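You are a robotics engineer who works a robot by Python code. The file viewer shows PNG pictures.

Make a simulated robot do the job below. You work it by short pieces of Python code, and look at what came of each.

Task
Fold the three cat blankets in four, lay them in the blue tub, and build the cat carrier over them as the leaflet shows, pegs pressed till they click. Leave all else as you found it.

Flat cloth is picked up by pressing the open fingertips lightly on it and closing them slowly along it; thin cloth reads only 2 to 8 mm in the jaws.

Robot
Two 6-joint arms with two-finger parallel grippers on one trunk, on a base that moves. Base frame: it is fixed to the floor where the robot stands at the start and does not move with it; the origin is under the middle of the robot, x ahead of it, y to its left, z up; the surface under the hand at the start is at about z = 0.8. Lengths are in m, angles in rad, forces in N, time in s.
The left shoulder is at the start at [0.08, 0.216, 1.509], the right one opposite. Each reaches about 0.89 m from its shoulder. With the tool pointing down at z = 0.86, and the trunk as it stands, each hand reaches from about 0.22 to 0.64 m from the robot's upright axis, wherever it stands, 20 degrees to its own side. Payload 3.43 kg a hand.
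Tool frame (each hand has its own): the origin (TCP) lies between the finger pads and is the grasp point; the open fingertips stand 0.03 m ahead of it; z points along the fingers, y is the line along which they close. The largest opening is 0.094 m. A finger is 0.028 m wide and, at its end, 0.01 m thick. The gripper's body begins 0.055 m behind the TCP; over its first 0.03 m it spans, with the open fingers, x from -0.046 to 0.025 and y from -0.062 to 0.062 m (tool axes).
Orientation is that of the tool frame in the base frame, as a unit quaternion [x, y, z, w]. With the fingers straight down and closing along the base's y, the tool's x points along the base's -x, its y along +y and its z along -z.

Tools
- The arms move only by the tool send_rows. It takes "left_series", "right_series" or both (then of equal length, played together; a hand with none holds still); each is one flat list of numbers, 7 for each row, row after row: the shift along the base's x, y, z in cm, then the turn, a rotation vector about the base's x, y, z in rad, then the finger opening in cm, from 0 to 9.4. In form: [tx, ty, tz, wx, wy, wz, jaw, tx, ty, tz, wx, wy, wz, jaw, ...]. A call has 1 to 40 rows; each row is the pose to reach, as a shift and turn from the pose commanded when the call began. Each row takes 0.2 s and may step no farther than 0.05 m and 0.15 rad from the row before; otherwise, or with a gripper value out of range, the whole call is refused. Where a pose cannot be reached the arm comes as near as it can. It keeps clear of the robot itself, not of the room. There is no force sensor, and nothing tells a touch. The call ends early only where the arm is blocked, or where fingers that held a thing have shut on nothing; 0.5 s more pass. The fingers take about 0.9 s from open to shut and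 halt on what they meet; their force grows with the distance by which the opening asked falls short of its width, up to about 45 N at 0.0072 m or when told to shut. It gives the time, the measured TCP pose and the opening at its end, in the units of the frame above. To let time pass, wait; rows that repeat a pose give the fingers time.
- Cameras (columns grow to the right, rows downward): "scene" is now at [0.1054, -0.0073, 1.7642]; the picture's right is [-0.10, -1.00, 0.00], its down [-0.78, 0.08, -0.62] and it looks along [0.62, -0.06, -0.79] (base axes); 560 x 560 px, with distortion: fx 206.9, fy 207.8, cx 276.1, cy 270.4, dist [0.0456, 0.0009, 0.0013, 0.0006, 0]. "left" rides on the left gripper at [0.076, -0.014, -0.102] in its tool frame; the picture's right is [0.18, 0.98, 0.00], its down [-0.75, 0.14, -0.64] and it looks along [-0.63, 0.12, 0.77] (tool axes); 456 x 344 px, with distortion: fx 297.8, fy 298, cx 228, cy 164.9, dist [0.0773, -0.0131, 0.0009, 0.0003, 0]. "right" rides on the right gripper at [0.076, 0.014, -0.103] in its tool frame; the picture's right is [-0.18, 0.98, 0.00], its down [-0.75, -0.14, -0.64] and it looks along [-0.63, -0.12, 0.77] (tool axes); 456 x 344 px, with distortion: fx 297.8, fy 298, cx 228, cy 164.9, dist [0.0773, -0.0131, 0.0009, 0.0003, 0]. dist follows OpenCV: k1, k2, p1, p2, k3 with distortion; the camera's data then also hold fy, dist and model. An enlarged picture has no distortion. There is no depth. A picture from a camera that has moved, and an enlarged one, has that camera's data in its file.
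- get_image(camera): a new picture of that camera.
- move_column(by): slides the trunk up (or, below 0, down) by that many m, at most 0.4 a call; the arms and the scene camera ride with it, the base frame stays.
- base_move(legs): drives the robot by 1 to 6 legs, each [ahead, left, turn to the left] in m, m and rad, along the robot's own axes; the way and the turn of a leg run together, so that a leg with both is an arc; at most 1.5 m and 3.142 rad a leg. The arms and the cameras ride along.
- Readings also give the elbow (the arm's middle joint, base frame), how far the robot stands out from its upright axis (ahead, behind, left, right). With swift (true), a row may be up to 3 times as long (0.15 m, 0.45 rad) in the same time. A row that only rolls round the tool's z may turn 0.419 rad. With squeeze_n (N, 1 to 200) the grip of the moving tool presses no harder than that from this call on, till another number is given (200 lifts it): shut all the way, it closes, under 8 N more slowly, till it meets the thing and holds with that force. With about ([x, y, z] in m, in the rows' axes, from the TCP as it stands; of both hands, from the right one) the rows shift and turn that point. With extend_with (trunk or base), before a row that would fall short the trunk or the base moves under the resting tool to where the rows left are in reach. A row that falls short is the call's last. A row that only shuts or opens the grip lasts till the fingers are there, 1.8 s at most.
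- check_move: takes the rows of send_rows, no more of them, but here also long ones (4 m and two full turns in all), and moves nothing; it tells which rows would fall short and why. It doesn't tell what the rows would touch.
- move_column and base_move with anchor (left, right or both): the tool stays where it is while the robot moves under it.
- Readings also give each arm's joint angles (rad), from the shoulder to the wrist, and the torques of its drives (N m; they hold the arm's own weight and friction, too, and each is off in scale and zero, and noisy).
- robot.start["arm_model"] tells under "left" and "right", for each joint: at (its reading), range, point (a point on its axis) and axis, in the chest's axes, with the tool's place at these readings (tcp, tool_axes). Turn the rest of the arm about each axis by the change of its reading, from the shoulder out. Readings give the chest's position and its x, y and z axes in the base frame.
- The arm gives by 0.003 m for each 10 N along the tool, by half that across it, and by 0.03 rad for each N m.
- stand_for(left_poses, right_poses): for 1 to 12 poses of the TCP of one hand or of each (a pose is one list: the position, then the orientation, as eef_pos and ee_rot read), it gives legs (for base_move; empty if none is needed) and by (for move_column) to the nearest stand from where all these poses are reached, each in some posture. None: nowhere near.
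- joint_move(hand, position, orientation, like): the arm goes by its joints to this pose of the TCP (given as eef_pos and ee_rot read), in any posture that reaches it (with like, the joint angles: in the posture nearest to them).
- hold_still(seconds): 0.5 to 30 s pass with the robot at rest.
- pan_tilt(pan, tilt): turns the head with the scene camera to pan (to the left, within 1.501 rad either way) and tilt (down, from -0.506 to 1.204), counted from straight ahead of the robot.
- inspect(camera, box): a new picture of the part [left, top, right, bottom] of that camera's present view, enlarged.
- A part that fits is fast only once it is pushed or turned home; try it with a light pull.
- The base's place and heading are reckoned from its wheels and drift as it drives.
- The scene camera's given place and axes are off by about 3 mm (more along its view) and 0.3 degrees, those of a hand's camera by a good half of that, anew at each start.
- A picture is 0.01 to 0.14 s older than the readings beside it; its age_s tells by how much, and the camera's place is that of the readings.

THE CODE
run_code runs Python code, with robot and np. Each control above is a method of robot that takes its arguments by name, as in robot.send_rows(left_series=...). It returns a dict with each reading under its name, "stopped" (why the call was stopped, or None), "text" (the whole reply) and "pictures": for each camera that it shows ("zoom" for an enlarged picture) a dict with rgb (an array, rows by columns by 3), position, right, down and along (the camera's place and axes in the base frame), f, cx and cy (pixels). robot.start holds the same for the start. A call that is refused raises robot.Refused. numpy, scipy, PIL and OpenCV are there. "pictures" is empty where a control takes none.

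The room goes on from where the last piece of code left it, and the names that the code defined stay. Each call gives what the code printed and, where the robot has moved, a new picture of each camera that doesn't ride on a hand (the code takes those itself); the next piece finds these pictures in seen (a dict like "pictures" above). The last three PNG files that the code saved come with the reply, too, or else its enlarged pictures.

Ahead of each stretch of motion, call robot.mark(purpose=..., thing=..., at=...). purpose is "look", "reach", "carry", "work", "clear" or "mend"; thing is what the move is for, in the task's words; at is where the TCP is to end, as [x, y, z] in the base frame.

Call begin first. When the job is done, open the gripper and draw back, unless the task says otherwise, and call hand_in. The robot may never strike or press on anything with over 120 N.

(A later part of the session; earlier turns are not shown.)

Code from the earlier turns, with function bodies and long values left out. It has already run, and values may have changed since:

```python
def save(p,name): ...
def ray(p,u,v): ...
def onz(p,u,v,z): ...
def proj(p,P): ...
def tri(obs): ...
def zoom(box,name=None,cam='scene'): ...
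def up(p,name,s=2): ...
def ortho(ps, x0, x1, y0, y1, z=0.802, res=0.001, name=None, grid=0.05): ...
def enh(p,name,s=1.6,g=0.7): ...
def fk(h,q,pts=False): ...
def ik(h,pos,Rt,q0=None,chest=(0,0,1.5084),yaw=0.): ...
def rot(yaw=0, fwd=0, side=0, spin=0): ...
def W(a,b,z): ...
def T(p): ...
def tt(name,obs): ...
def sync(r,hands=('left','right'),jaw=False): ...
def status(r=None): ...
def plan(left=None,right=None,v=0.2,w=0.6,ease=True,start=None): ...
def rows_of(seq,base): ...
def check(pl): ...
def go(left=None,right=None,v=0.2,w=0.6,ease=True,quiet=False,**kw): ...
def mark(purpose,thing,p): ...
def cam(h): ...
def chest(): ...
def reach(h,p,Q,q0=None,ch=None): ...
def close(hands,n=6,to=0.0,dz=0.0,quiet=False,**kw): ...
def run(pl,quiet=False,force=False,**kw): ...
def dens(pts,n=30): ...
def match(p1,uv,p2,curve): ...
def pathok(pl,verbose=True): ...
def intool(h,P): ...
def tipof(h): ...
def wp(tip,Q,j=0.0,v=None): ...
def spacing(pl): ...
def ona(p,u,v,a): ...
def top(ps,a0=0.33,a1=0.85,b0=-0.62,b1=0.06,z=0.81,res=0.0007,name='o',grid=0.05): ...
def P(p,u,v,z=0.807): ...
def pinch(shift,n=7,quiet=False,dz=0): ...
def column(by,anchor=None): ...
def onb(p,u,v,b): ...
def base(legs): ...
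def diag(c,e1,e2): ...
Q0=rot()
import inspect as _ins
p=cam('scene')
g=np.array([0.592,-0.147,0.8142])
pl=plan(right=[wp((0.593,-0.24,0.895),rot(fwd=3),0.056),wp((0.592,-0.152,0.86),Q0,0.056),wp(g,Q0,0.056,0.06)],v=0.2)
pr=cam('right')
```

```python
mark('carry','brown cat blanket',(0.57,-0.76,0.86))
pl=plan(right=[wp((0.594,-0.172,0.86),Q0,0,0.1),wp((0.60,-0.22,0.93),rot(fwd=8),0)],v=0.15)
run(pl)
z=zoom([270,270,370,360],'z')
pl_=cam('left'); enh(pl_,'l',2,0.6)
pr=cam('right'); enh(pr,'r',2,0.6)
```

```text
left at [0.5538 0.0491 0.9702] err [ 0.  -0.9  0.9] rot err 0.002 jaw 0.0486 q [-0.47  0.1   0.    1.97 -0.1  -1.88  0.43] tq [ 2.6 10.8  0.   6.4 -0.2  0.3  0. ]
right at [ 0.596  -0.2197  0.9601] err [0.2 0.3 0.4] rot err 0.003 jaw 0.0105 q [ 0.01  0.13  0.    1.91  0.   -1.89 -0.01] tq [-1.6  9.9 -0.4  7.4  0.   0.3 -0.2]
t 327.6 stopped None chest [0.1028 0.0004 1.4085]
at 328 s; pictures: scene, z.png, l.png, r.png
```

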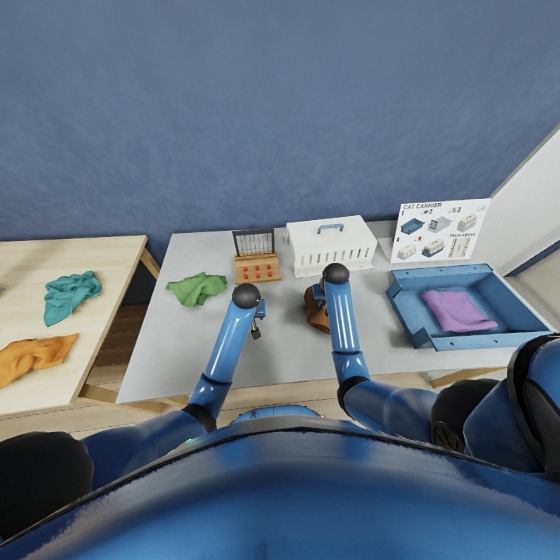

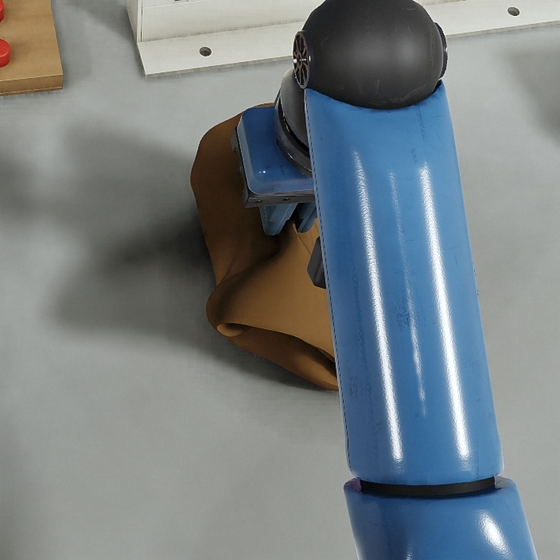

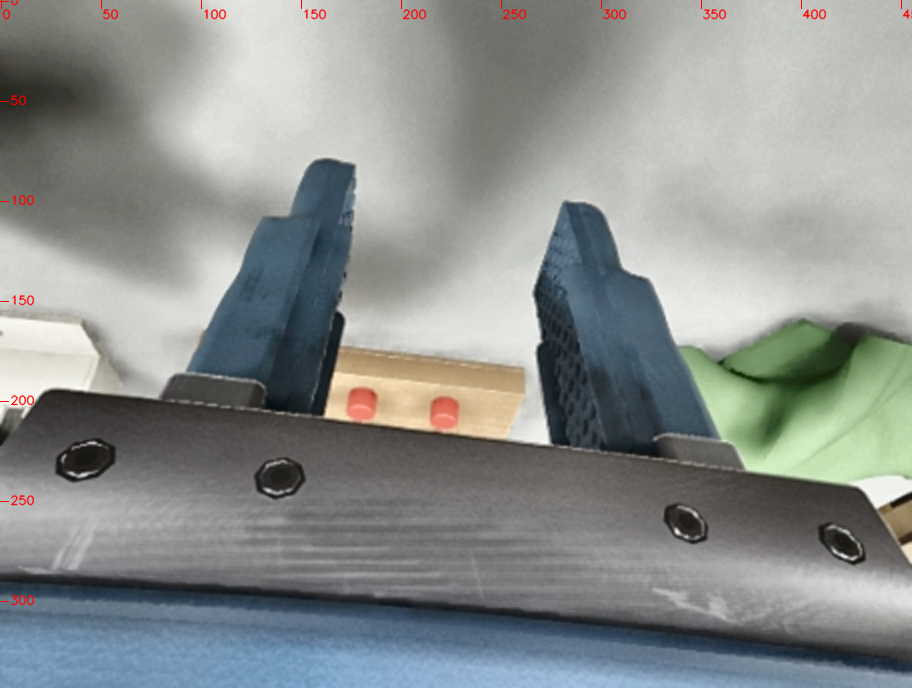

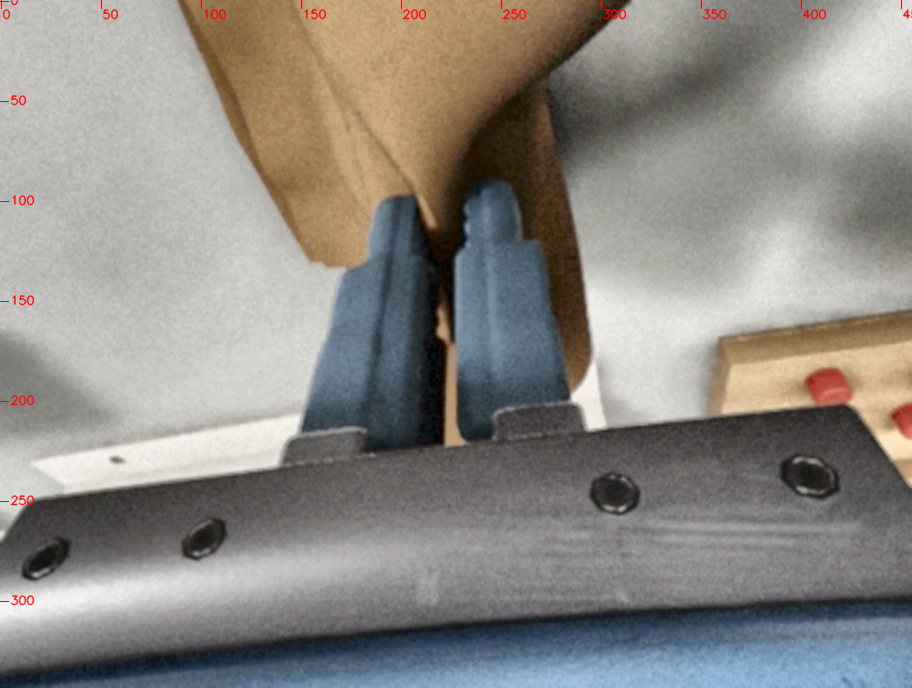

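```python
column(0.10)
z=zoom([270,250,380,360],'z')
pr=cam('right'); enh(pr,'r',2,0.6)
```

```text
left at [0.5533 0.049  1.0694] err [-0.5 -1.   1.8] rot err 0.002 jaw 0.0486 q [-0.47  0.1   0.    1.97 -0.1  -1.88  0.43] tq [ 2.8 11.2 -0.2  6.7 -0.2  0.3  0. ]
right at [ 0.5961 -0.2203  1.0591] err [ 0.2 -0.3  1.1] rot err 0.003 jaw 0.0105 q [ 0.02  0.13  0.    1.91  0.   -1.9  -0.01] tq [-0.8 10.5 -0.7  7.2  0.1  0.1 -0.1]
t 329.8 stopped None chest [0.1028 0.0005 1.5068]
at 330 s; pictures: scene, z.png, r.png
```

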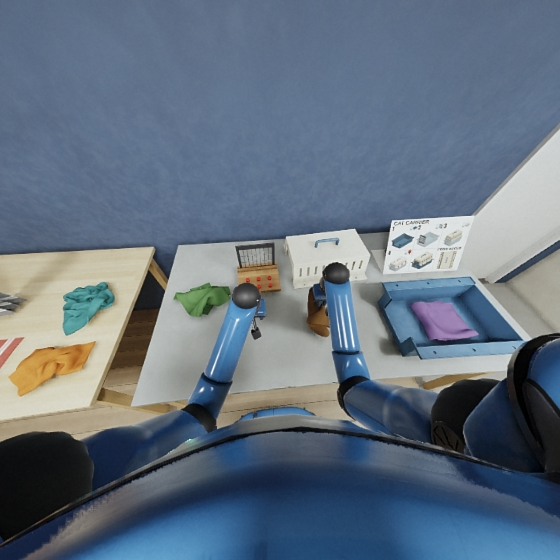

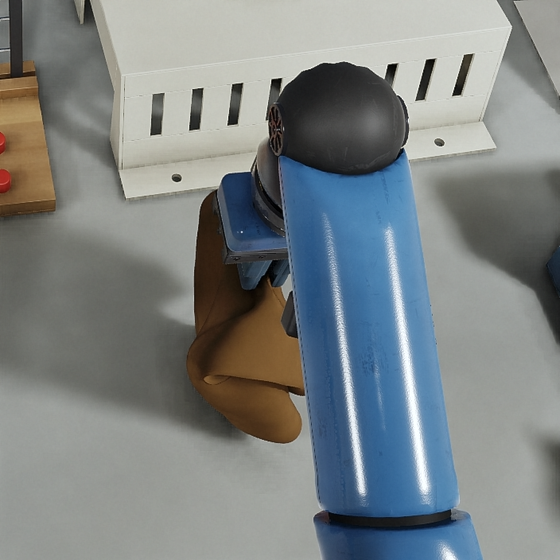

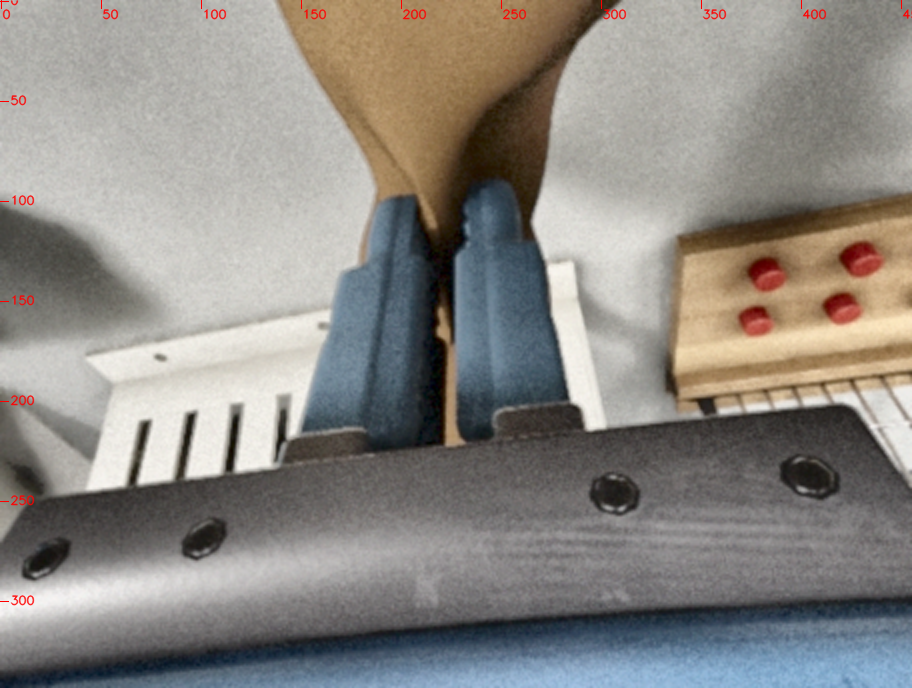

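```python
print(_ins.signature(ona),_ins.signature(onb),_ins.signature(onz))
for uv in [(280,442),(215,380),(300,400)]:
    print(uv,[np.round(ona(z,*uv,a),3) for a in (0.49,0.51,0.53)])
base([[0,-0.277,0]])
z=zoom([270,250,440,380],'z')
pr=cam('right'); enh(pr,'r',2,0.6)
```

```text
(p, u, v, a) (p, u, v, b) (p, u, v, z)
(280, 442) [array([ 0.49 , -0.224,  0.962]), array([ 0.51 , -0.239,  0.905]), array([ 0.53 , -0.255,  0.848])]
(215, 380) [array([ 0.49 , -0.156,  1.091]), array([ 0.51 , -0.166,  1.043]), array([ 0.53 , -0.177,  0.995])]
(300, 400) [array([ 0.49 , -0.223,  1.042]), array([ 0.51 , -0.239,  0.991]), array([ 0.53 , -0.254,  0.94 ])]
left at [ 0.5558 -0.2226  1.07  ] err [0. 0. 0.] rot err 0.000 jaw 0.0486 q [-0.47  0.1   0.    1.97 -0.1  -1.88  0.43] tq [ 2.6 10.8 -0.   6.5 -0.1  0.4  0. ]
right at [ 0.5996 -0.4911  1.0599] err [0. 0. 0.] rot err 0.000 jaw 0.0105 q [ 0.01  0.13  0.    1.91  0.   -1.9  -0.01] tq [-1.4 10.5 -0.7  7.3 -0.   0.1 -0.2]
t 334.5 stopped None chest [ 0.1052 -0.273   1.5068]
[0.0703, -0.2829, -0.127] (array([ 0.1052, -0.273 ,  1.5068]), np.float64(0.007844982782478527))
at 335 s; pictures: scene, z.png, r.png
```

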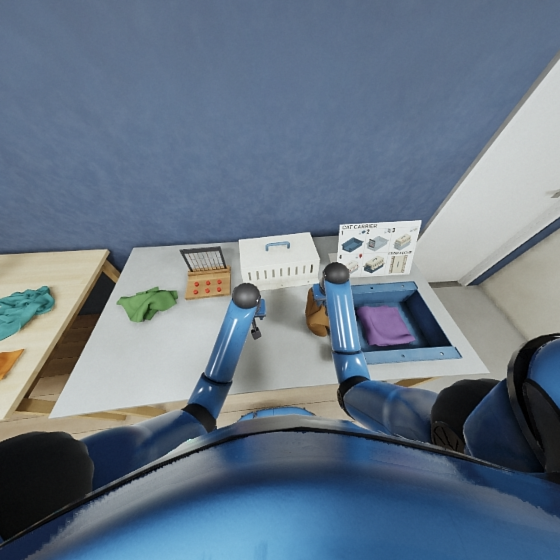

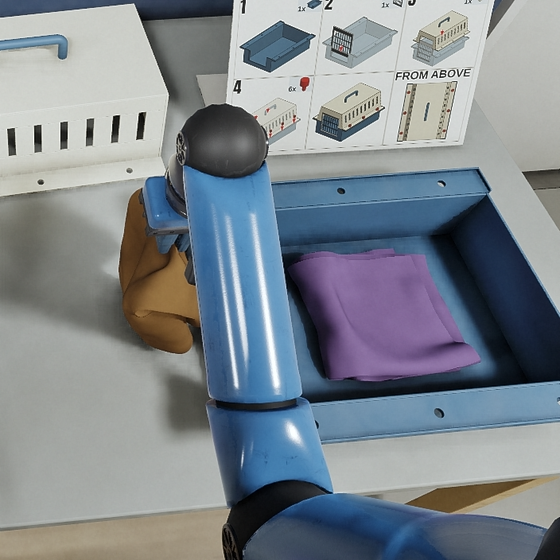

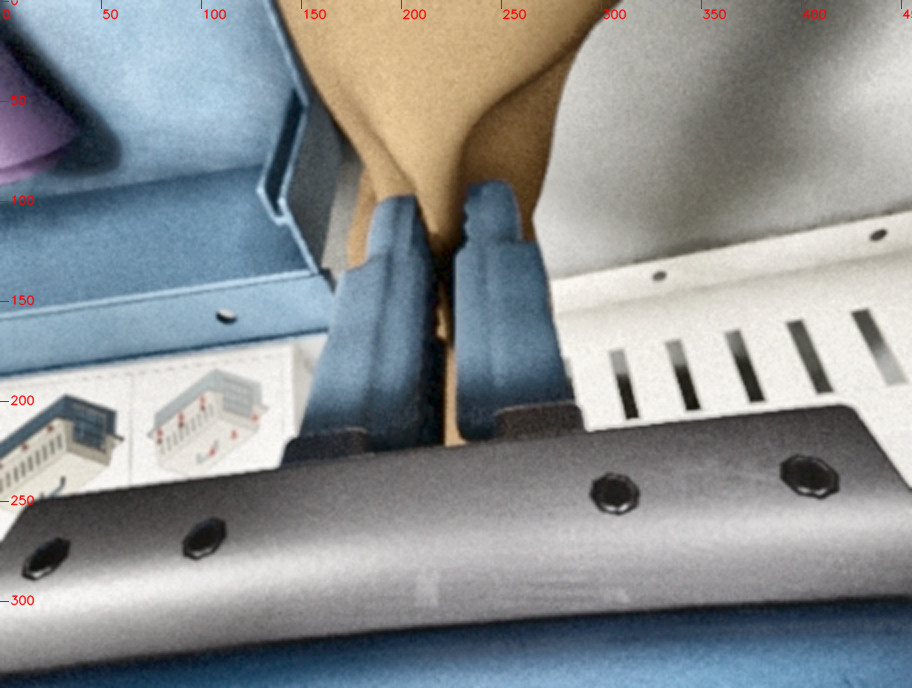

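```python
for uv in [(287,262),(325,379),(481,364),(424,254),(341,190),(441,184),(439,412)]:
    print(uv,np.round(P(z,*uv,0.83),3),np.round(P(z,*uv,0.922),3))
pl=plan(right=[wp((0.605,-0.505,1.10),rot(fwd=18,side=-3)),wp((0.60,-0.56,1.13),rot(fwd=22,side=-8)),wp((0.585,-0.70,1.125),rot(fwd=17,side=-12)),wp((0.572,-0.86,1.06),rot(fwd=6,side=-16))],v=0.18)
pathok(pl)
run(pl)
z=zoom([320,260,460,380],'z')
pr=cam('right'); enh(pr,'r',2,0.6)
```

```text
(287, 262) [ 0.663 -0.715  0.83 ] [ 0.618 -0.672  0.922]
(325, 379) [ 0.49 -0.71  0.83] [ 0.463 -0.668  0.922]
(481, 364) [ 0.491 -0.926  0.83 ] [ 0.464 -0.862  0.922]
(424, 254) [ 0.658 -0.923  0.83 ] [ 0.614 -0.86   0.922]
(341, 190) [ 0.779 -0.842  0.83 ] [ 0.723 -0.787  0.922]
(441, 184) [ 0.776 -1.006  0.83 ] [ 0.721 -0.934  0.922]
(439, 412) [ 0.436 -0.842  0.83 ] [ 0.414 -0.786  0.922]
right 15 worst 0.0000 end [ 0.71  0.39  0.    1.62 -0.14 -1.74 -0.76] min [ 0.01  0.11  0.    1.62 -0.14 -1.96 -0.76] max [ 0.71  0.39  0.    2.24 -0.01 -1.74 -0.01]
left at [ 0.5557 -0.2234  1.07  ] err [-0.1 -0.8  0. ] rot err 0.000 jaw 0.0486 q [-0.47  0.1   0.    1.97 -0.1  -1.88  0.43] tq [ 2.7 10.8 -0.2  6.3 -0.2  0.3  0. ]
right at [ 0.5688 -0.852   1.0886] err [-0.1 -0.2 -0.1] rot err 0.008 jaw 0.0103 q [ 0.72  0.38  0.    1.62 -0.14 -1.74 -0.77] tq [-1.1 15.2 -0.3  7.3 -0.2  0.5 -0.1]
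t 339.5 stopped None chest [ 0.105  -0.2742  1.5068]
at 340 s; pictures: scene, z.png, r.png
```

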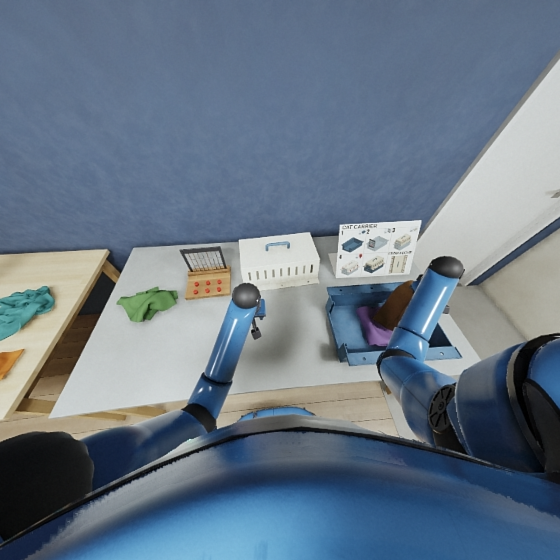

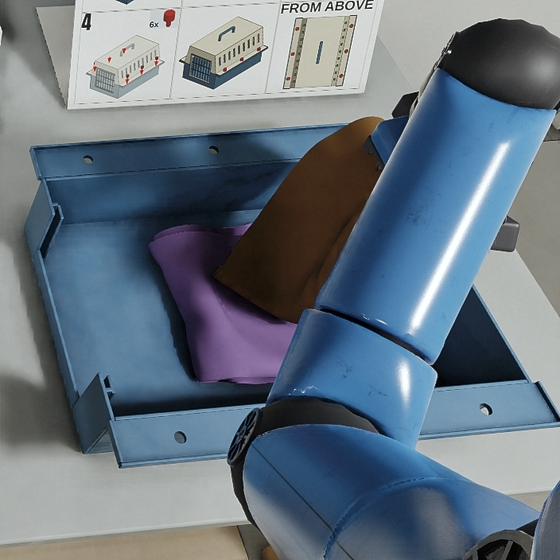

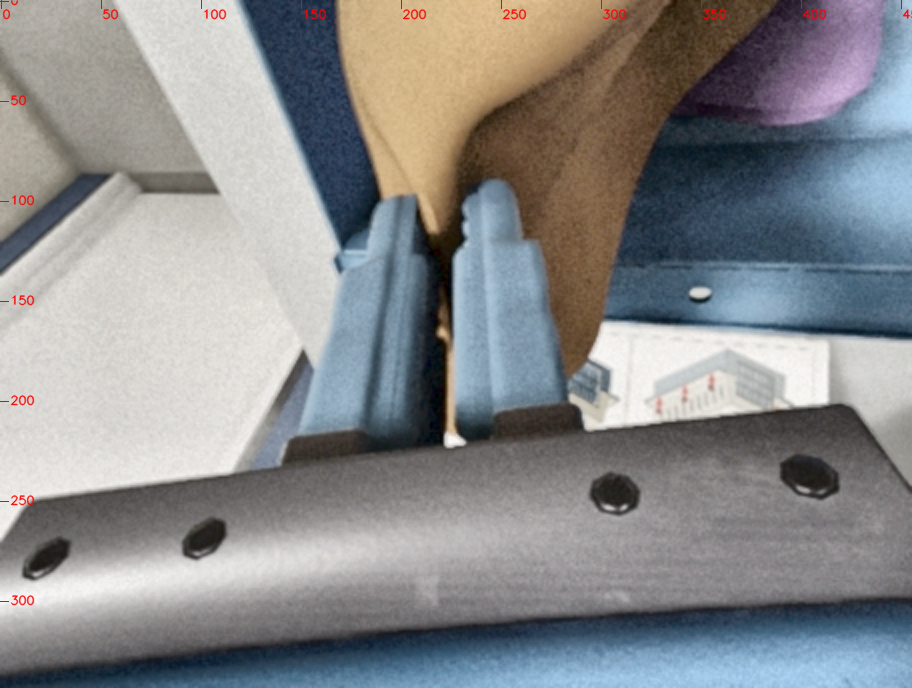

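```python
for uv in [(214,275),(298,322),(378,118)]:
    print(uv,[np.round(onz(z,*uv,zz),3) for zz in (0.835,0.86,0.88,0.90,0.95,1.0)])
z2=zoom([355,280,415,340],'z2')
enh(z2,'z2e',1.8,0.55)
p=cam('left'); enh(p,'l',2,0.6)
```

```text
(214, 275) [array([ 0.495, -0.85 ,  0.835]), array([ 0.486, -0.835,  0.86 ]), array([ 0.479, -0.823,  0.88 ]), array([ 0.472, -0.812,  0.9  ]), array([ 0.455, -0.782,  0.95 ]), array([ 0.437, -0.753,  1.   ])]
(298, 322) [array([ 0.422, -0.913,  0.835]), array([ 0.416, -0.897,  0.86 ]), array([ 0.41 , -0.884,  0.88 ]), array([ 0.405, -0.871,  0.9  ]), array([ 0.391, -0.838,  0.95 ]), array([ 0.377, -0.805,  1.   ])]
(378, 118) [array([ 0.651, -1.172,  0.835]), array([ 0.638, -1.149,  0.86 ]), array([ 0.627, -1.13 ,  0.88 ]), array([ 0.617, -1.112,  0.9  ]), array([ 0.591, -1.065,  0.95 ]), array([ 0.565, -1.018,  1.   ])]
at 342 s; pictures: z2.png, z2e.png, l.png
```

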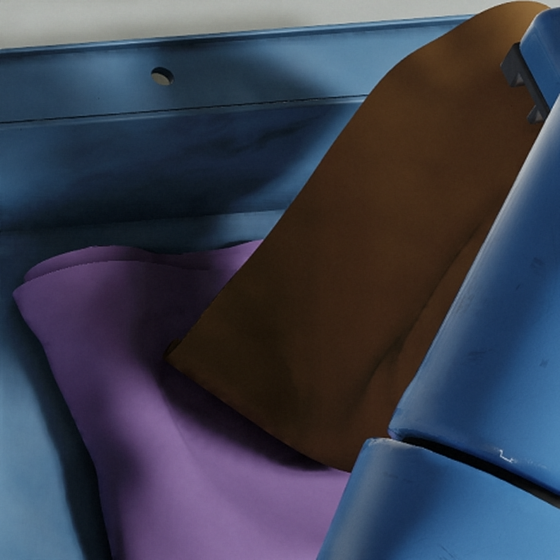

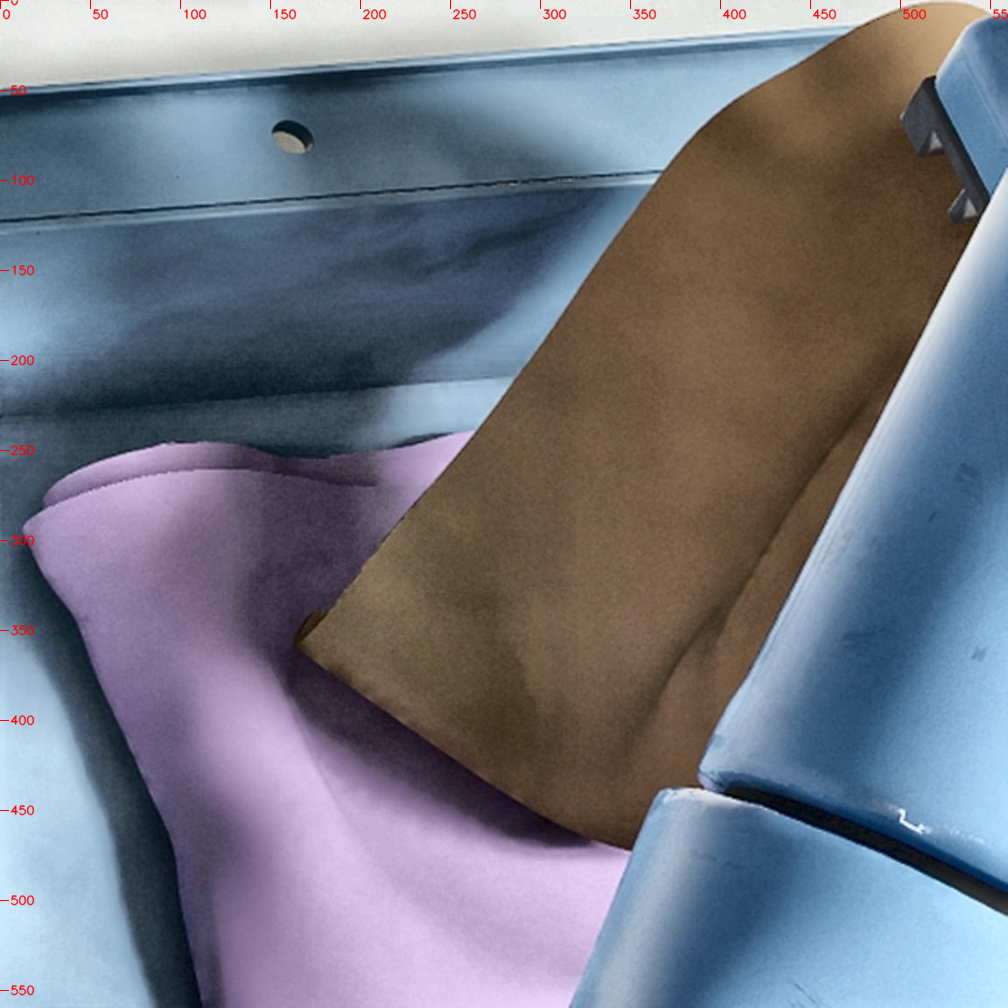

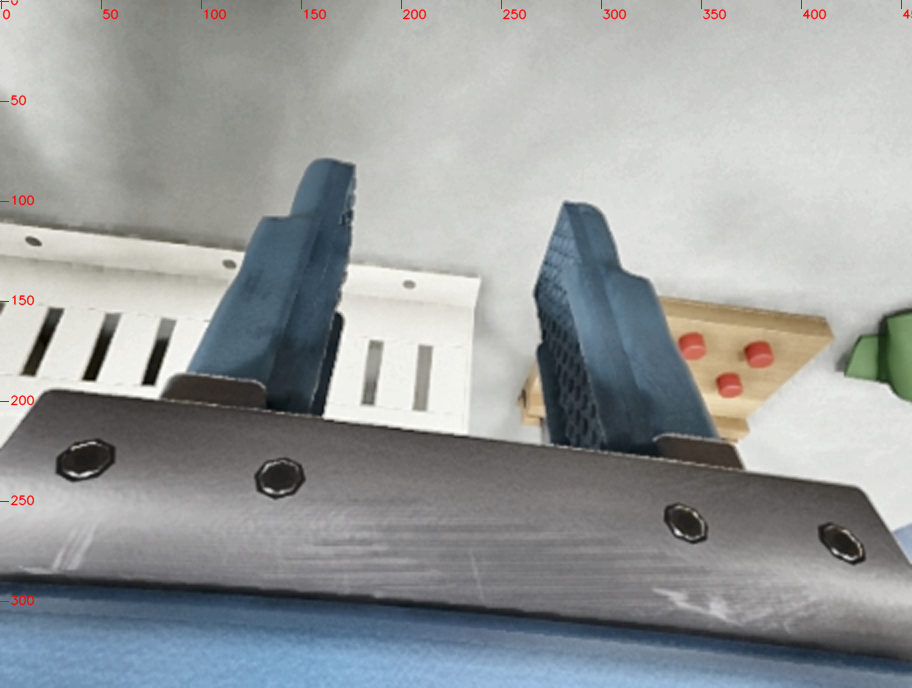

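```python
for uv in [(165,357),(352,472),(386,74),(520,3)]:
    print(uv,[np.round(P(z2,*uv,zz),3) for zz in (0.83,0.85,0.87,0.90,0.95,1.0,1.05)])
```

```text
(165, 357) [array([ 0.61 , -0.779,  0.83 ]), array([ 0.602, -0.768,  0.85 ]), array([ 0.593, -0.758,  0.87 ]), array([ 0.58 , -0.742,  0.9  ]), array([ 0.559, -0.715,  0.95 ]), array([ 0.537, -0.688,  1.   ]), array([ 0.516, -0.661,  1.05 ])]
(352, 472) [array([ 0.543, -0.848,  0.83 ]), array([ 0.535, -0.836,  0.85 ]), array([ 0.528, -0.824,  0.87 ]), array([ 0.518, -0.806,  0.9  ]), array([ 0.5  , -0.775,  0.95 ]), array([ 0.482, -0.745,  1.   ]), array([ 0.464, -0.714,  1.05 ])]
(386, 74) [array([ 0.768, -0.968,  0.83 ]), array([ 0.756, -0.954,  0.85 ]), array([ 0.744, -0.939,  0.87 ]), array([ 0.726, -0.917,  0.9  ]), array([ 0.696, -0.88 ,  0.95 ]), array([ 0.666, -0.843,  1.   ]), array([ 0.636, -0.806,  1.05 ])]
(520, 3) [array([ 0.809, -1.068,  0.83 ]), array([ 0.796, -1.051,  0.85 ]), array([ 0.783, -1.034,  0.87 ]), array([ 0.764, -1.009,  0.9  ]), array([ 0.732, -0.967,  0.95 ]), array([ 0.7  , -0.925,  1.   ]), array([ 0.668, -0.882,  1.05 ])]
at 342 s; pictures: none, as the robot has not moved
```

```python
for s in (-16,-10,-5,0):
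    print(s,reach('right',np.array([0.575,-0.925,1.09]),rot(fwd=6,side=s)))
pl=plan(right=[wp((0.573,-0.87,1.09),rot(fwd=9,side=-14)),wp((0.575,-0.925,1.092),rot(fwd=6,side=-12))],v=0.1)
pathok(pl)
run(pl)
z=zoom([345,260,445,360],'z')
pr=cam('right'); enh(pr,'r',2,0.6)
```

```text
-16 (array([ 0.8099,  0.5352,  0.    ,  1.3781, -0.1161, -1.6382, -0.8407]), 4.5413570569743924e-10)
-10 (array([ 0.8365,  0.5833,  0.    ,  1.3109, -0.0402, -1.695 , -0.8468]), 3.030176133774853e-09)
-5 (array([ 0.858 ,  0.6252,  0.    ,  1.2448,  0.0215, -1.7357, -0.8497]), 1.4835333420917456e-08)
0 (array([ 0.8785,  0.6693,  0.    ,  1.1684,  0.0815, -1.7697, -0.8519]), 1.0407355789677452e-12)
right 7 worst 0.0000 end [ 0.82  0.57  0.    1.43 -0.07 -1.77 -0.85] min [ 0.72  0.39  0.    1.43 -0.14 -1.81 -0.85] max [ 0.82  0.57  0.    1.66 -0.07 -1.75 -0.77]
left at [ 0.5558 -0.2234  1.07  ] err [ 0.  -0.8  0. ] rot err 0.000 jaw 0.0486 q [-0.47  0.1   0.    1.97 -0.1  -1.88  0.43] tq [ 2.7 10.6 -0.   6.4 -0.2  0.4  0. ]
right at [ 0.5713 -0.9195  1.1211] err [-0.5 -0.7 -0.1] rot err 0.006 jaw 0.0103 q [ 0.83  0.57  0.    1.43 -0.06 -1.77 -0.85] tq [-1.2 17.  -0.7  7.8 -0.1  0.3 -0. ]
t 343.5 stopped None chest [ 0.105  -0.2741  1.5068]
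at 344 s; pictures: scene, z.png, r.png
```

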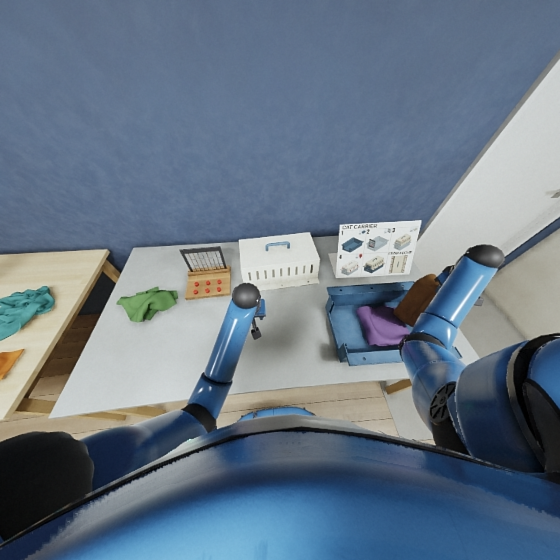

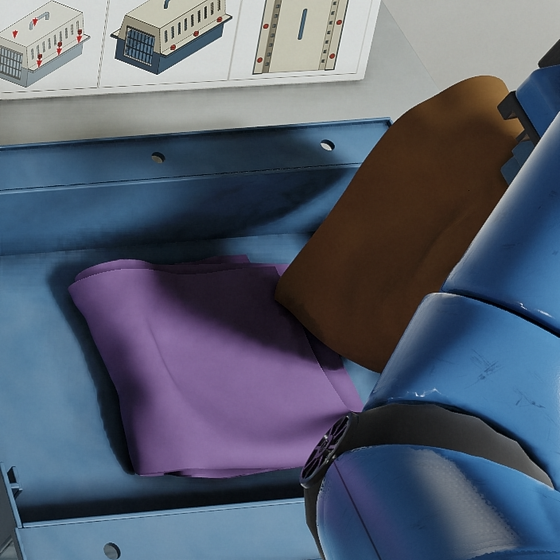

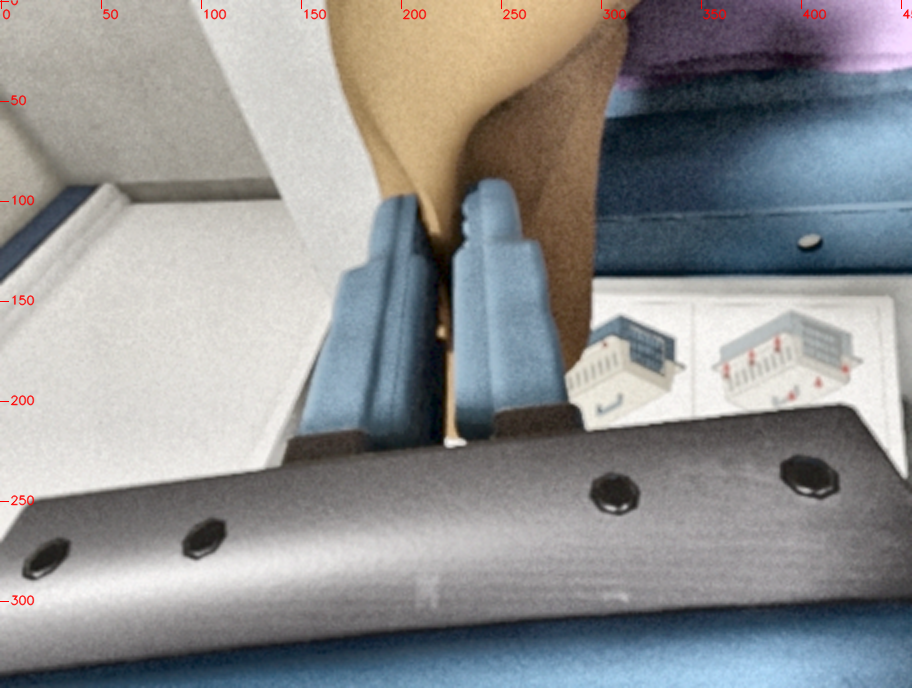

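```python
for uv in [(275,295),(380,372),(404,112),(485,76)]:
    print(uv,[np.round(P(z,*uv,zz),3).tolist() for zz in (0.85,0.87,0.89,0.91,0.95,1.0,1.05,1.08)])
for uv in [(69,288),(135,474),(277,266),(362,410)]:
    print(uv,np.round(P(z,*uv,0.83),3))
```

```text
(275, 295) [[0.621, -0.877, 0.85], [0.612, -0.863, 0.87], [0.603, -0.85, 0.89], [0.594, -0.837, 0.91], [0.576, -0.811, 0.95], [0.554, -0.779, 1.0], [0.531, -0.746, 1.05], [0.518, -0.726, 1.08]]
(380, 372) [[0.547, -0.932, 0.85], [0.54, -0.918, 0.87], [0.532, -0.903, 0.89], [0.525, -0.889, 0.91], [0.51, -0.861, 0.95], [0.492, -0.825, 1.0], [0.473, -0.789, 1.05], [0.462, -0.768, 1.08]]
(404, 112) [[0.795, -1.081, 0.85], [0.782, -1.063, 0.87], [0.769, -1.046, 0.89], [0.757, -1.028, 0.91], [0.731, -0.993, 0.95], [0.699, -0.949, 1.0], [0.667, -0.905, 1.05], [0.648, -0.879, 1.08]]
(485, 76) [[0.829, -1.181, 0.85], [0.816, -1.161, 0.87], [0.802, -1.141, 0.89], [0.789, -1.122, 0.91], [0.762, -1.082, 0.95], [0.728, -1.033, 1.0], [0.694, -0.983, 1.05], [0.673, -0.954, 1.08]]
(69, 288) [ 0.653 -0.714  0.83 ]
(135, 474) [ 0.49  -0.713  0.83 ]
(277, 266) [ 0.657 -0.903  0.83 ]
(362, 410) [ 0.525 -0.916  0.83 ]
at 344 s; pictures: none, as the robot has not moved
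```

```python
pl=plan(right=[wp((0.579,-0.928,1.074),rot(fwd=5,side=-13,spin=-18)),
               wp((0.580,-0.888,1.042),rot(fwd=3,side=-15,spin=-14)),
               wp((0.580,-0.895,1.015),rot(fwd=2,side=-17,spin=-10)),
               wp((0.580,-0.922,0.995),rot(fwd=1,side=-20,spin=-6))],v=0.08)
pathok(pl)
run(pl)
z=zoom([345,260,445,360],'z')
pr=cam('right'); enh(pr,'r',2,0.6)
```

```text
right 12 worst 0.0000 end [ 0.74  0.5   0.    1.22 -0.25 -1.47 -0.64] min [ 0.73  0.46  0.    1.22 -0.25 -1.77 -0.82] max [ 0.82  0.57  0.    1.43 -0.07 -1.47 -0.52]
left at [ 0.5558 -0.2236  1.07  ] err [ 0. -1.  0.] rot err 0.000 jaw 0.0486 q [-0.47  0.1   0.    1.97 -0.1  -1.88  0.43] tq [ 2.9 11.1  0.   6.4 -0.2  0.4  0. ]
right at [ 0.5795 -0.9114  1.023 ] err [ 0.   0.3 -0.2] rot err 0.004 jaw 0.0100 q [ 0.74  0.49  0.    1.23 -0.24 -1.47 -0.64] tq [-1.4 16.2 -0.6  7.6 -0.5  0.3 -0.2]
t 348.9 stopped None chest [ 0.1052 -0.2744  1.5068]
at 350 s; pictures: scene, z.png, r.png
```

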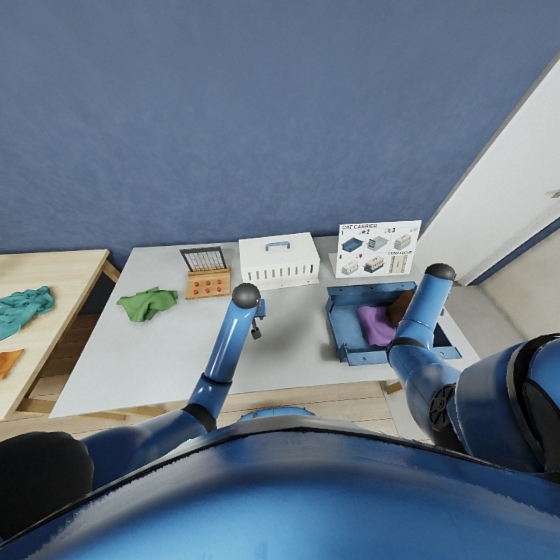

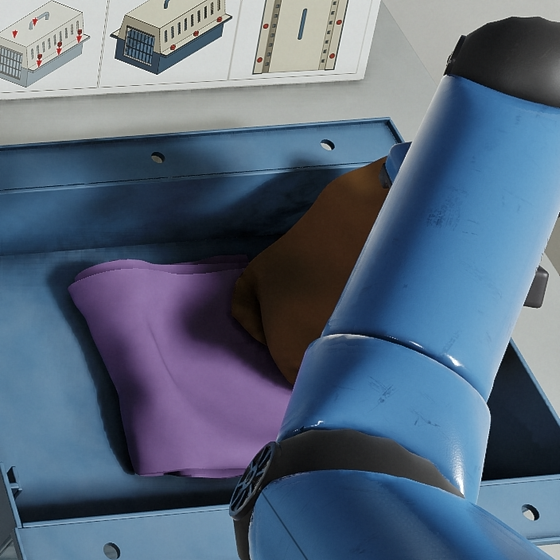

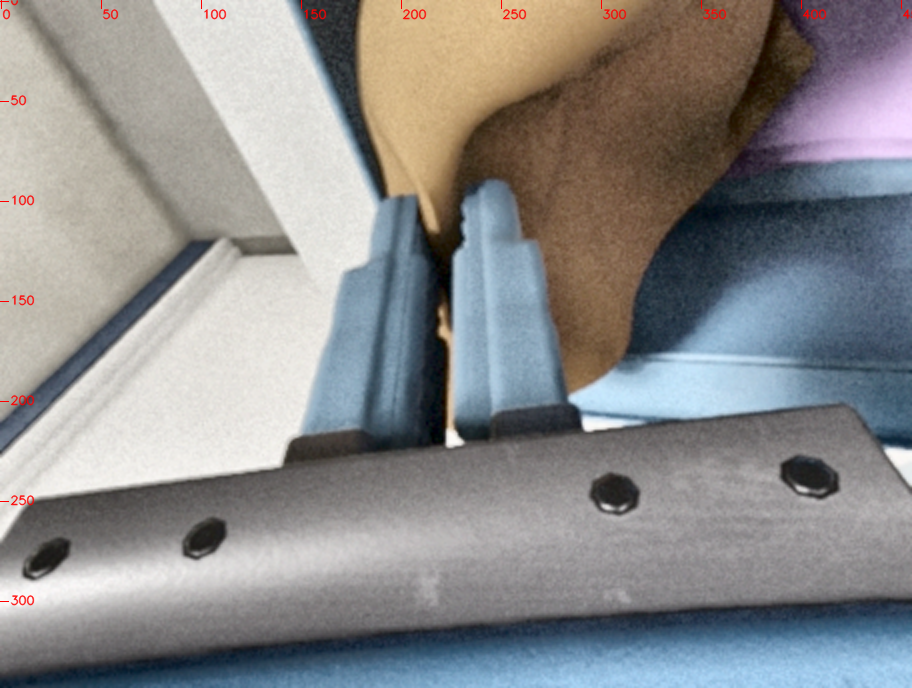

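```python
z2=zoom([378,290,418,335],'z2'); enh(z2,'z2e',1.6,0.5)
z3=zoom([306,0,456,150],'z3',cam='right'); enh(z3,'z3e',1.6,0.5)
```

```text
at 350 s; pictures: z2e.png, z3.png, z3e.png
```

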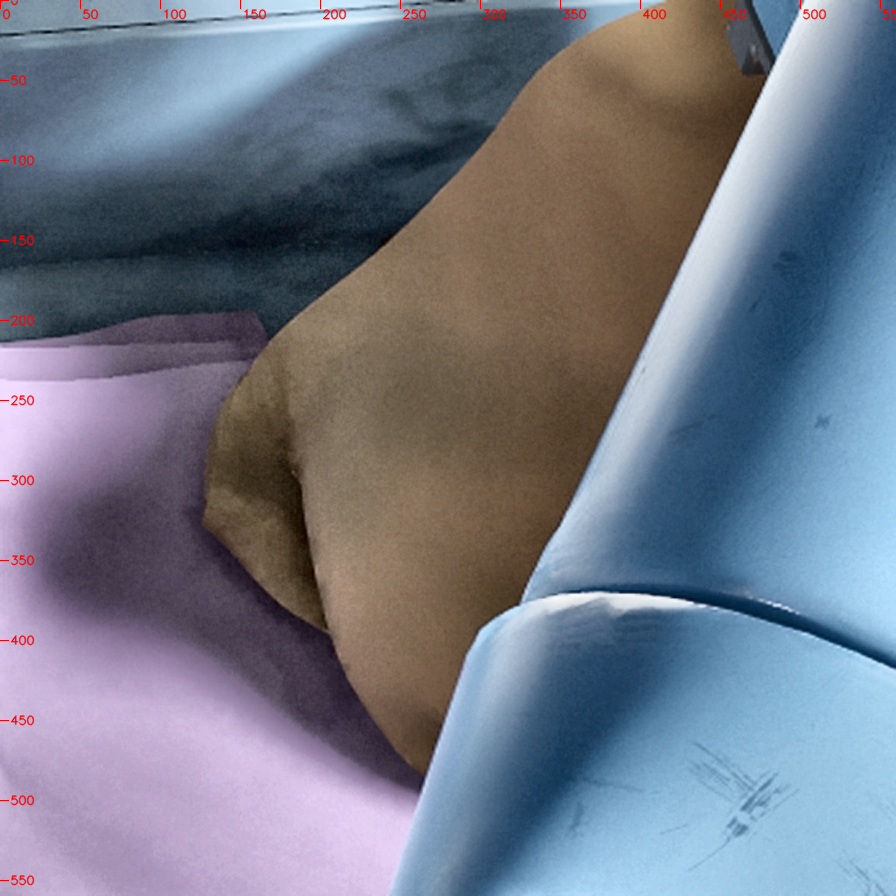

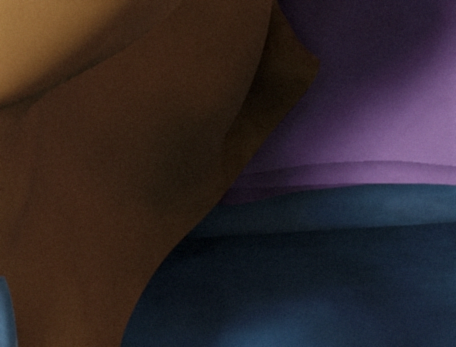

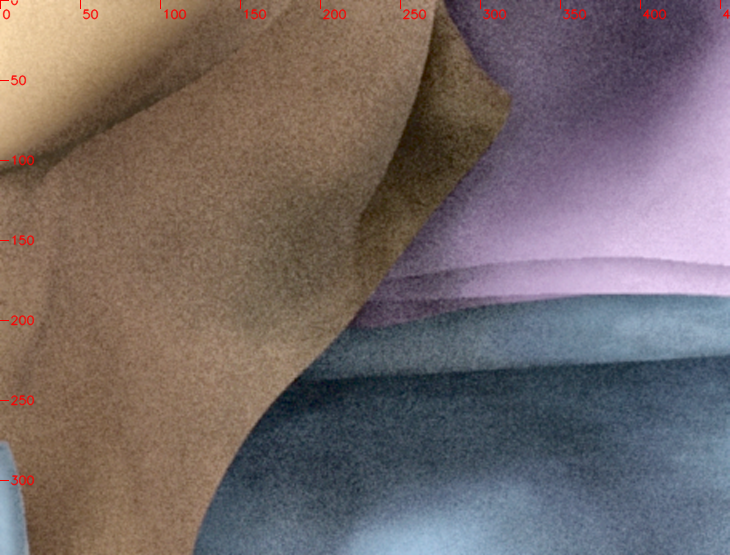

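```python
print(P(z2,128,325,0.836))
mark('mend','brown cat blanket',(0.58,-0.82,1.0))
pl=plan(right=[wp((0.58,-0.925,1.085),rot(fwd=5,side=-16,spin=-14)),
               wp((0.585,-0.962,1.088),rot(fwd=5,side=-17,spin=-22)),
               wp((0.585,-0.945,1.070),rot(fwd=5,side=-17,spin=-22),0,0.06),
               wp((0.584,-0.88,1.056),rot(fwd=5,side=-15,spin=-14),0,0.08),
               wp((0.582,-0.825,1.026),rot(fwd=4,side=-12,spin=-4),0,0.08),
               wp((0.58,-0.815,1.0),rot(fwd=3,side=-10,spin=0),0,0.08)],v=0.1)
pathok(pl)
run(pl)
z=zoom([335,270,435,370],'z')
pr=cam('right'); enh(pr,'r',2,0.6)
```

```text
[ 0.614  -0.8417  0.836 ]
right 21 worst 0.0000 end [ 0.65  0.35  0.    1.49 -0.11 -1.7  -0.67] min [ 0.65  0.35  0.    1.24 -0.24 -1.74 -0.67] max [ 0.83  0.63  0.    1.55 -0.11 -1.49 -0.46]
left at [ 0.5558 -0.2235  1.07  ] err [ 0.  -0.9  0. ] rot err 0.000 jaw 0.0486 q [-0.47  0.1   0.    1.97 -0.1  -1.88  0.43] tq [ 2.8 10.6 -0.1  6.3 -0.2  0.4  0. ]
right at [ 0.5782 -0.8101  1.0298] err [-0.3 -0.3  0.3] rot err 0.006 jaw 0.0097 q [ 0.65  0.35  0.    1.5  -0.1  -1.7  -0.67] tq [-1.9 14.  -0.8  7.5 -0.   0.1 -0.3]
t 354.6 stopped None chest [ 0.1052 -0.2744  1.5068]
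at 355 s; pictures: scene, z.png, r.png
```

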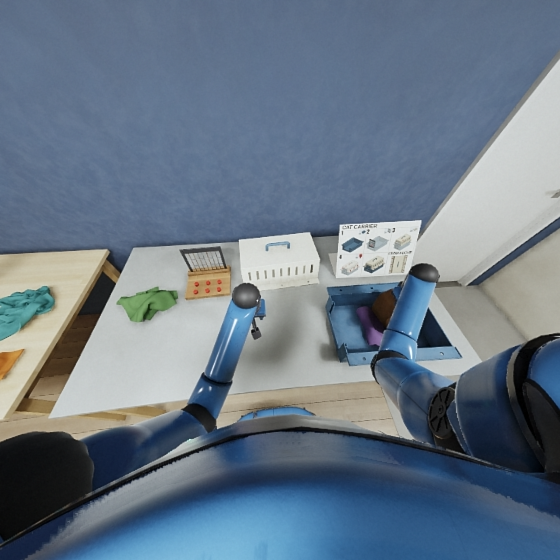

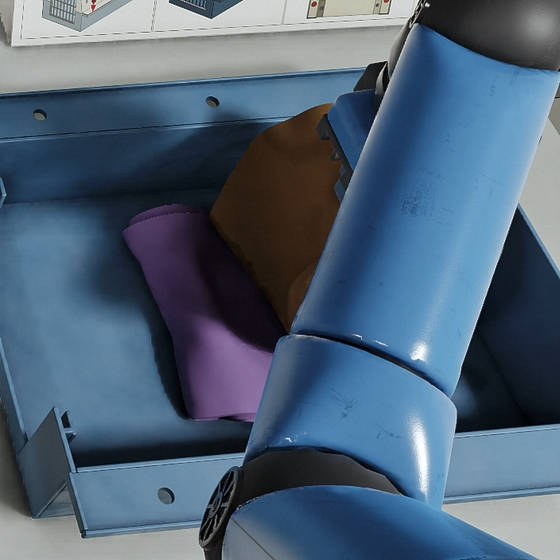

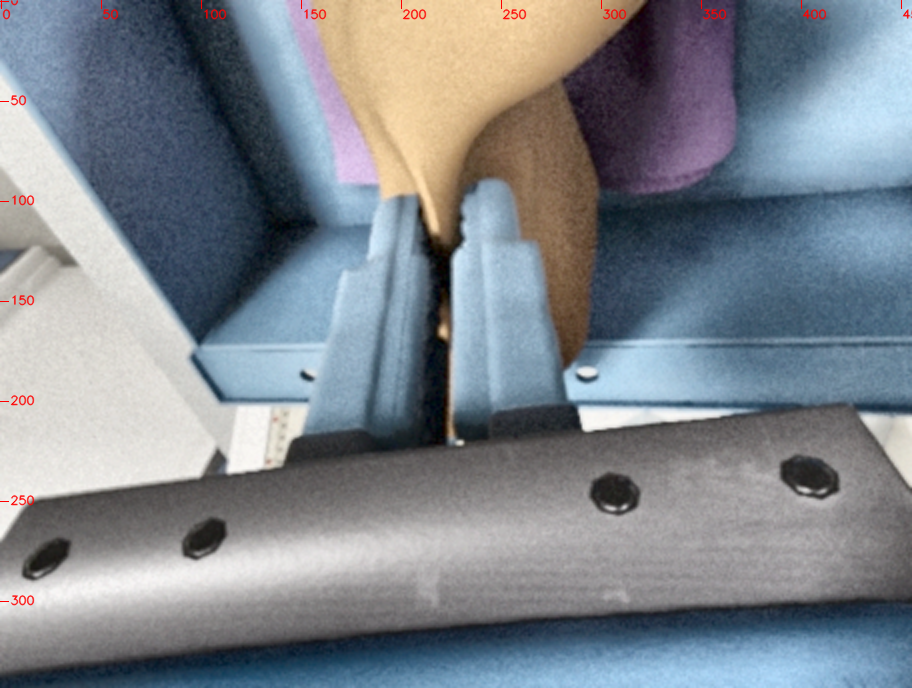

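```python
print('belly',[np.round(P(z,210,212,zz),3) for zz in (0.84,0.86)],[np.round(P(z,287,335,zz),3) for zz in (0.84,0.86)])
print('purple corner',P(pr,167,91,0.825))
print('top corner',[np.round(P(pr,190,97,zz),3) for zz in (0.84,0.86,0.88,0.9)])
print('top edge',[np.round(P(pr,157,0,zz),3) for zz in (0.84,0.86,0.88,0.9)])
z3=zoom([120,0,250,130],'z3',cam='right'); enh(z3,'z3e',1.8,0.6)
for s in (-10,0,8,15):
    print(s,reach('right',np.array([0.58,-0.885,0.995]),rot(fwd=3,side=s)))
```

```text
belly [array([ 0.66 , -0.791,  0.84 ]), array([ 0.65, -0.78,  0.86])] [array([ 0.546, -0.812,  0.84 ]), array([ 0.539, -0.801,  0.86 ])]
purple corner [ 0.6601 -0.9337  0.825 ]
top corner [array([ 0.662, -0.901,  0.84 ]), array([ 0.65 , -0.893,  0.86 ]), array([ 0.639, -0.884,  0.88 ]), array([ 0.627, -0.876,  0.9  ])]
top edge [array([ 0.563, -0.904,  0.84 ]), array([ 0.558, -0.895,  0.86 ]), array([ 0.554, -0.886,  0.88 ]), array([ 0.549, -0.877,  0.9  ])]
-10 (array([ 0.7628,  0.4993,  0.    ,  1.1562, -0.091 , -1.4979, -0.7601]), 1.0068243760830234e-09)
0 (array([ 0.8098,  0.5883,  0.    ,  1.0157,  0.0375, -1.5679, -0.8014]), 1.091989467311921e-12)
8 (array([ 0.8445,  0.6757,  0.    ,  0.8549,  0.1322, -1.5994, -0.8338]), 2.3019279857546044e-08)
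15 (array([ 0.8724,  0.7785,  0.    ,  0.6477,  0.209 , -1.5931, -0.8704]), 1.9033740774552884e-08)
at 355 s; pictures: z3.png, z3e.png
```

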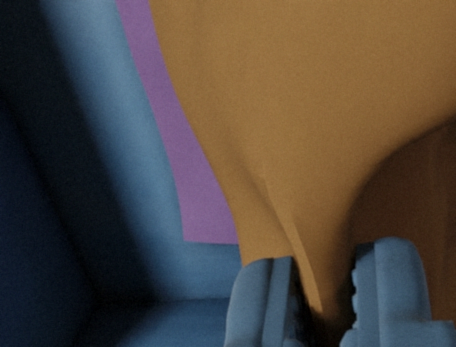

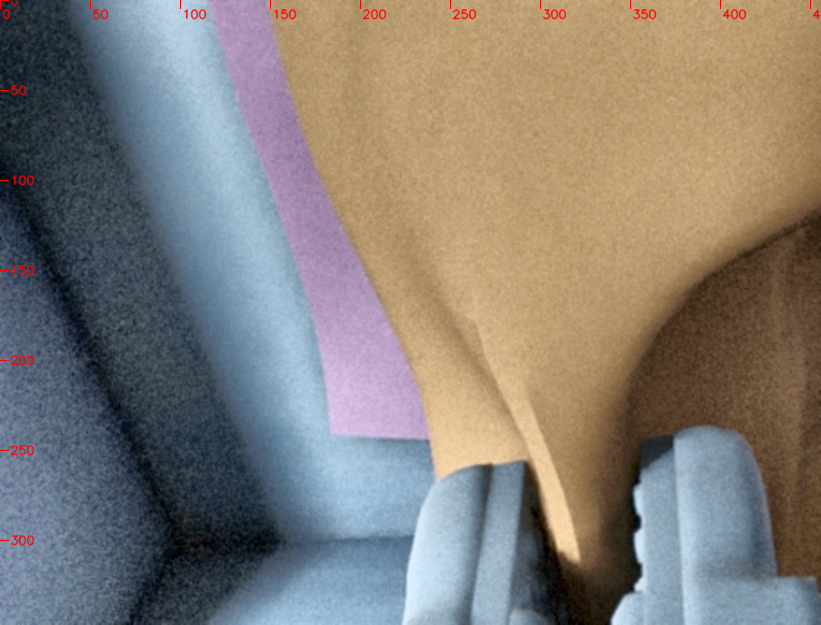

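```python
mark('carry','brown cat blanket',(0.58,-0.735,0.856))
pl=plan(right=[wp((0.58,-0.84,0.995),rot(fwd=3,side=-8),0,0.07),
               wp((0.58,-0.835,0.975),rot(fwd=2,side=-5),0,0.06),
               wp((0.58,-0.785,0.946),rot(fwd=1,side=6),0,0.08)],v=0.1)
pathok(pl)
run(pl)
z=zoom([335,270,435,370],'z')
pr=cam('right'); enh(pr,'r',2,0.6)
```

```text
right 9 worst 0.0000 end [ 0.7   0.43  0.    1.21  0.09 -1.7  -0.68] min [ 0.66  0.36  0.    1.21 -0.1  -1.7  -0.71] max [ 0.71  0.44  0.    1.48  0.09 -1.65 -0.68]
left at [ 0.5557 -0.2235  1.0701] err [-0.1 -0.9  0.1] rot err 0.000 jaw 0.0486 q [-0.47  0.1   0.    1.97 -0.1  -1.88  0.43] tq [ 2.4 10.5  0.1  6.2 -0.2  0.4  0. ]
right at [ 0.579  -0.7881  0.9756] err [-0.5  0.  -0.2] rot err 0.004 jaw 0.0092 q [ 0.7   0.43  0.    1.22  0.1  -1.7  -0.68] tq [-1.1 15.3 -0.6  6.9  0.3 -0.2 -0.1]
t 357.5 stopped None chest [ 0.1049 -0.2742  1.5068]
at 358 s; pictures: scene, z.png, r.png
```

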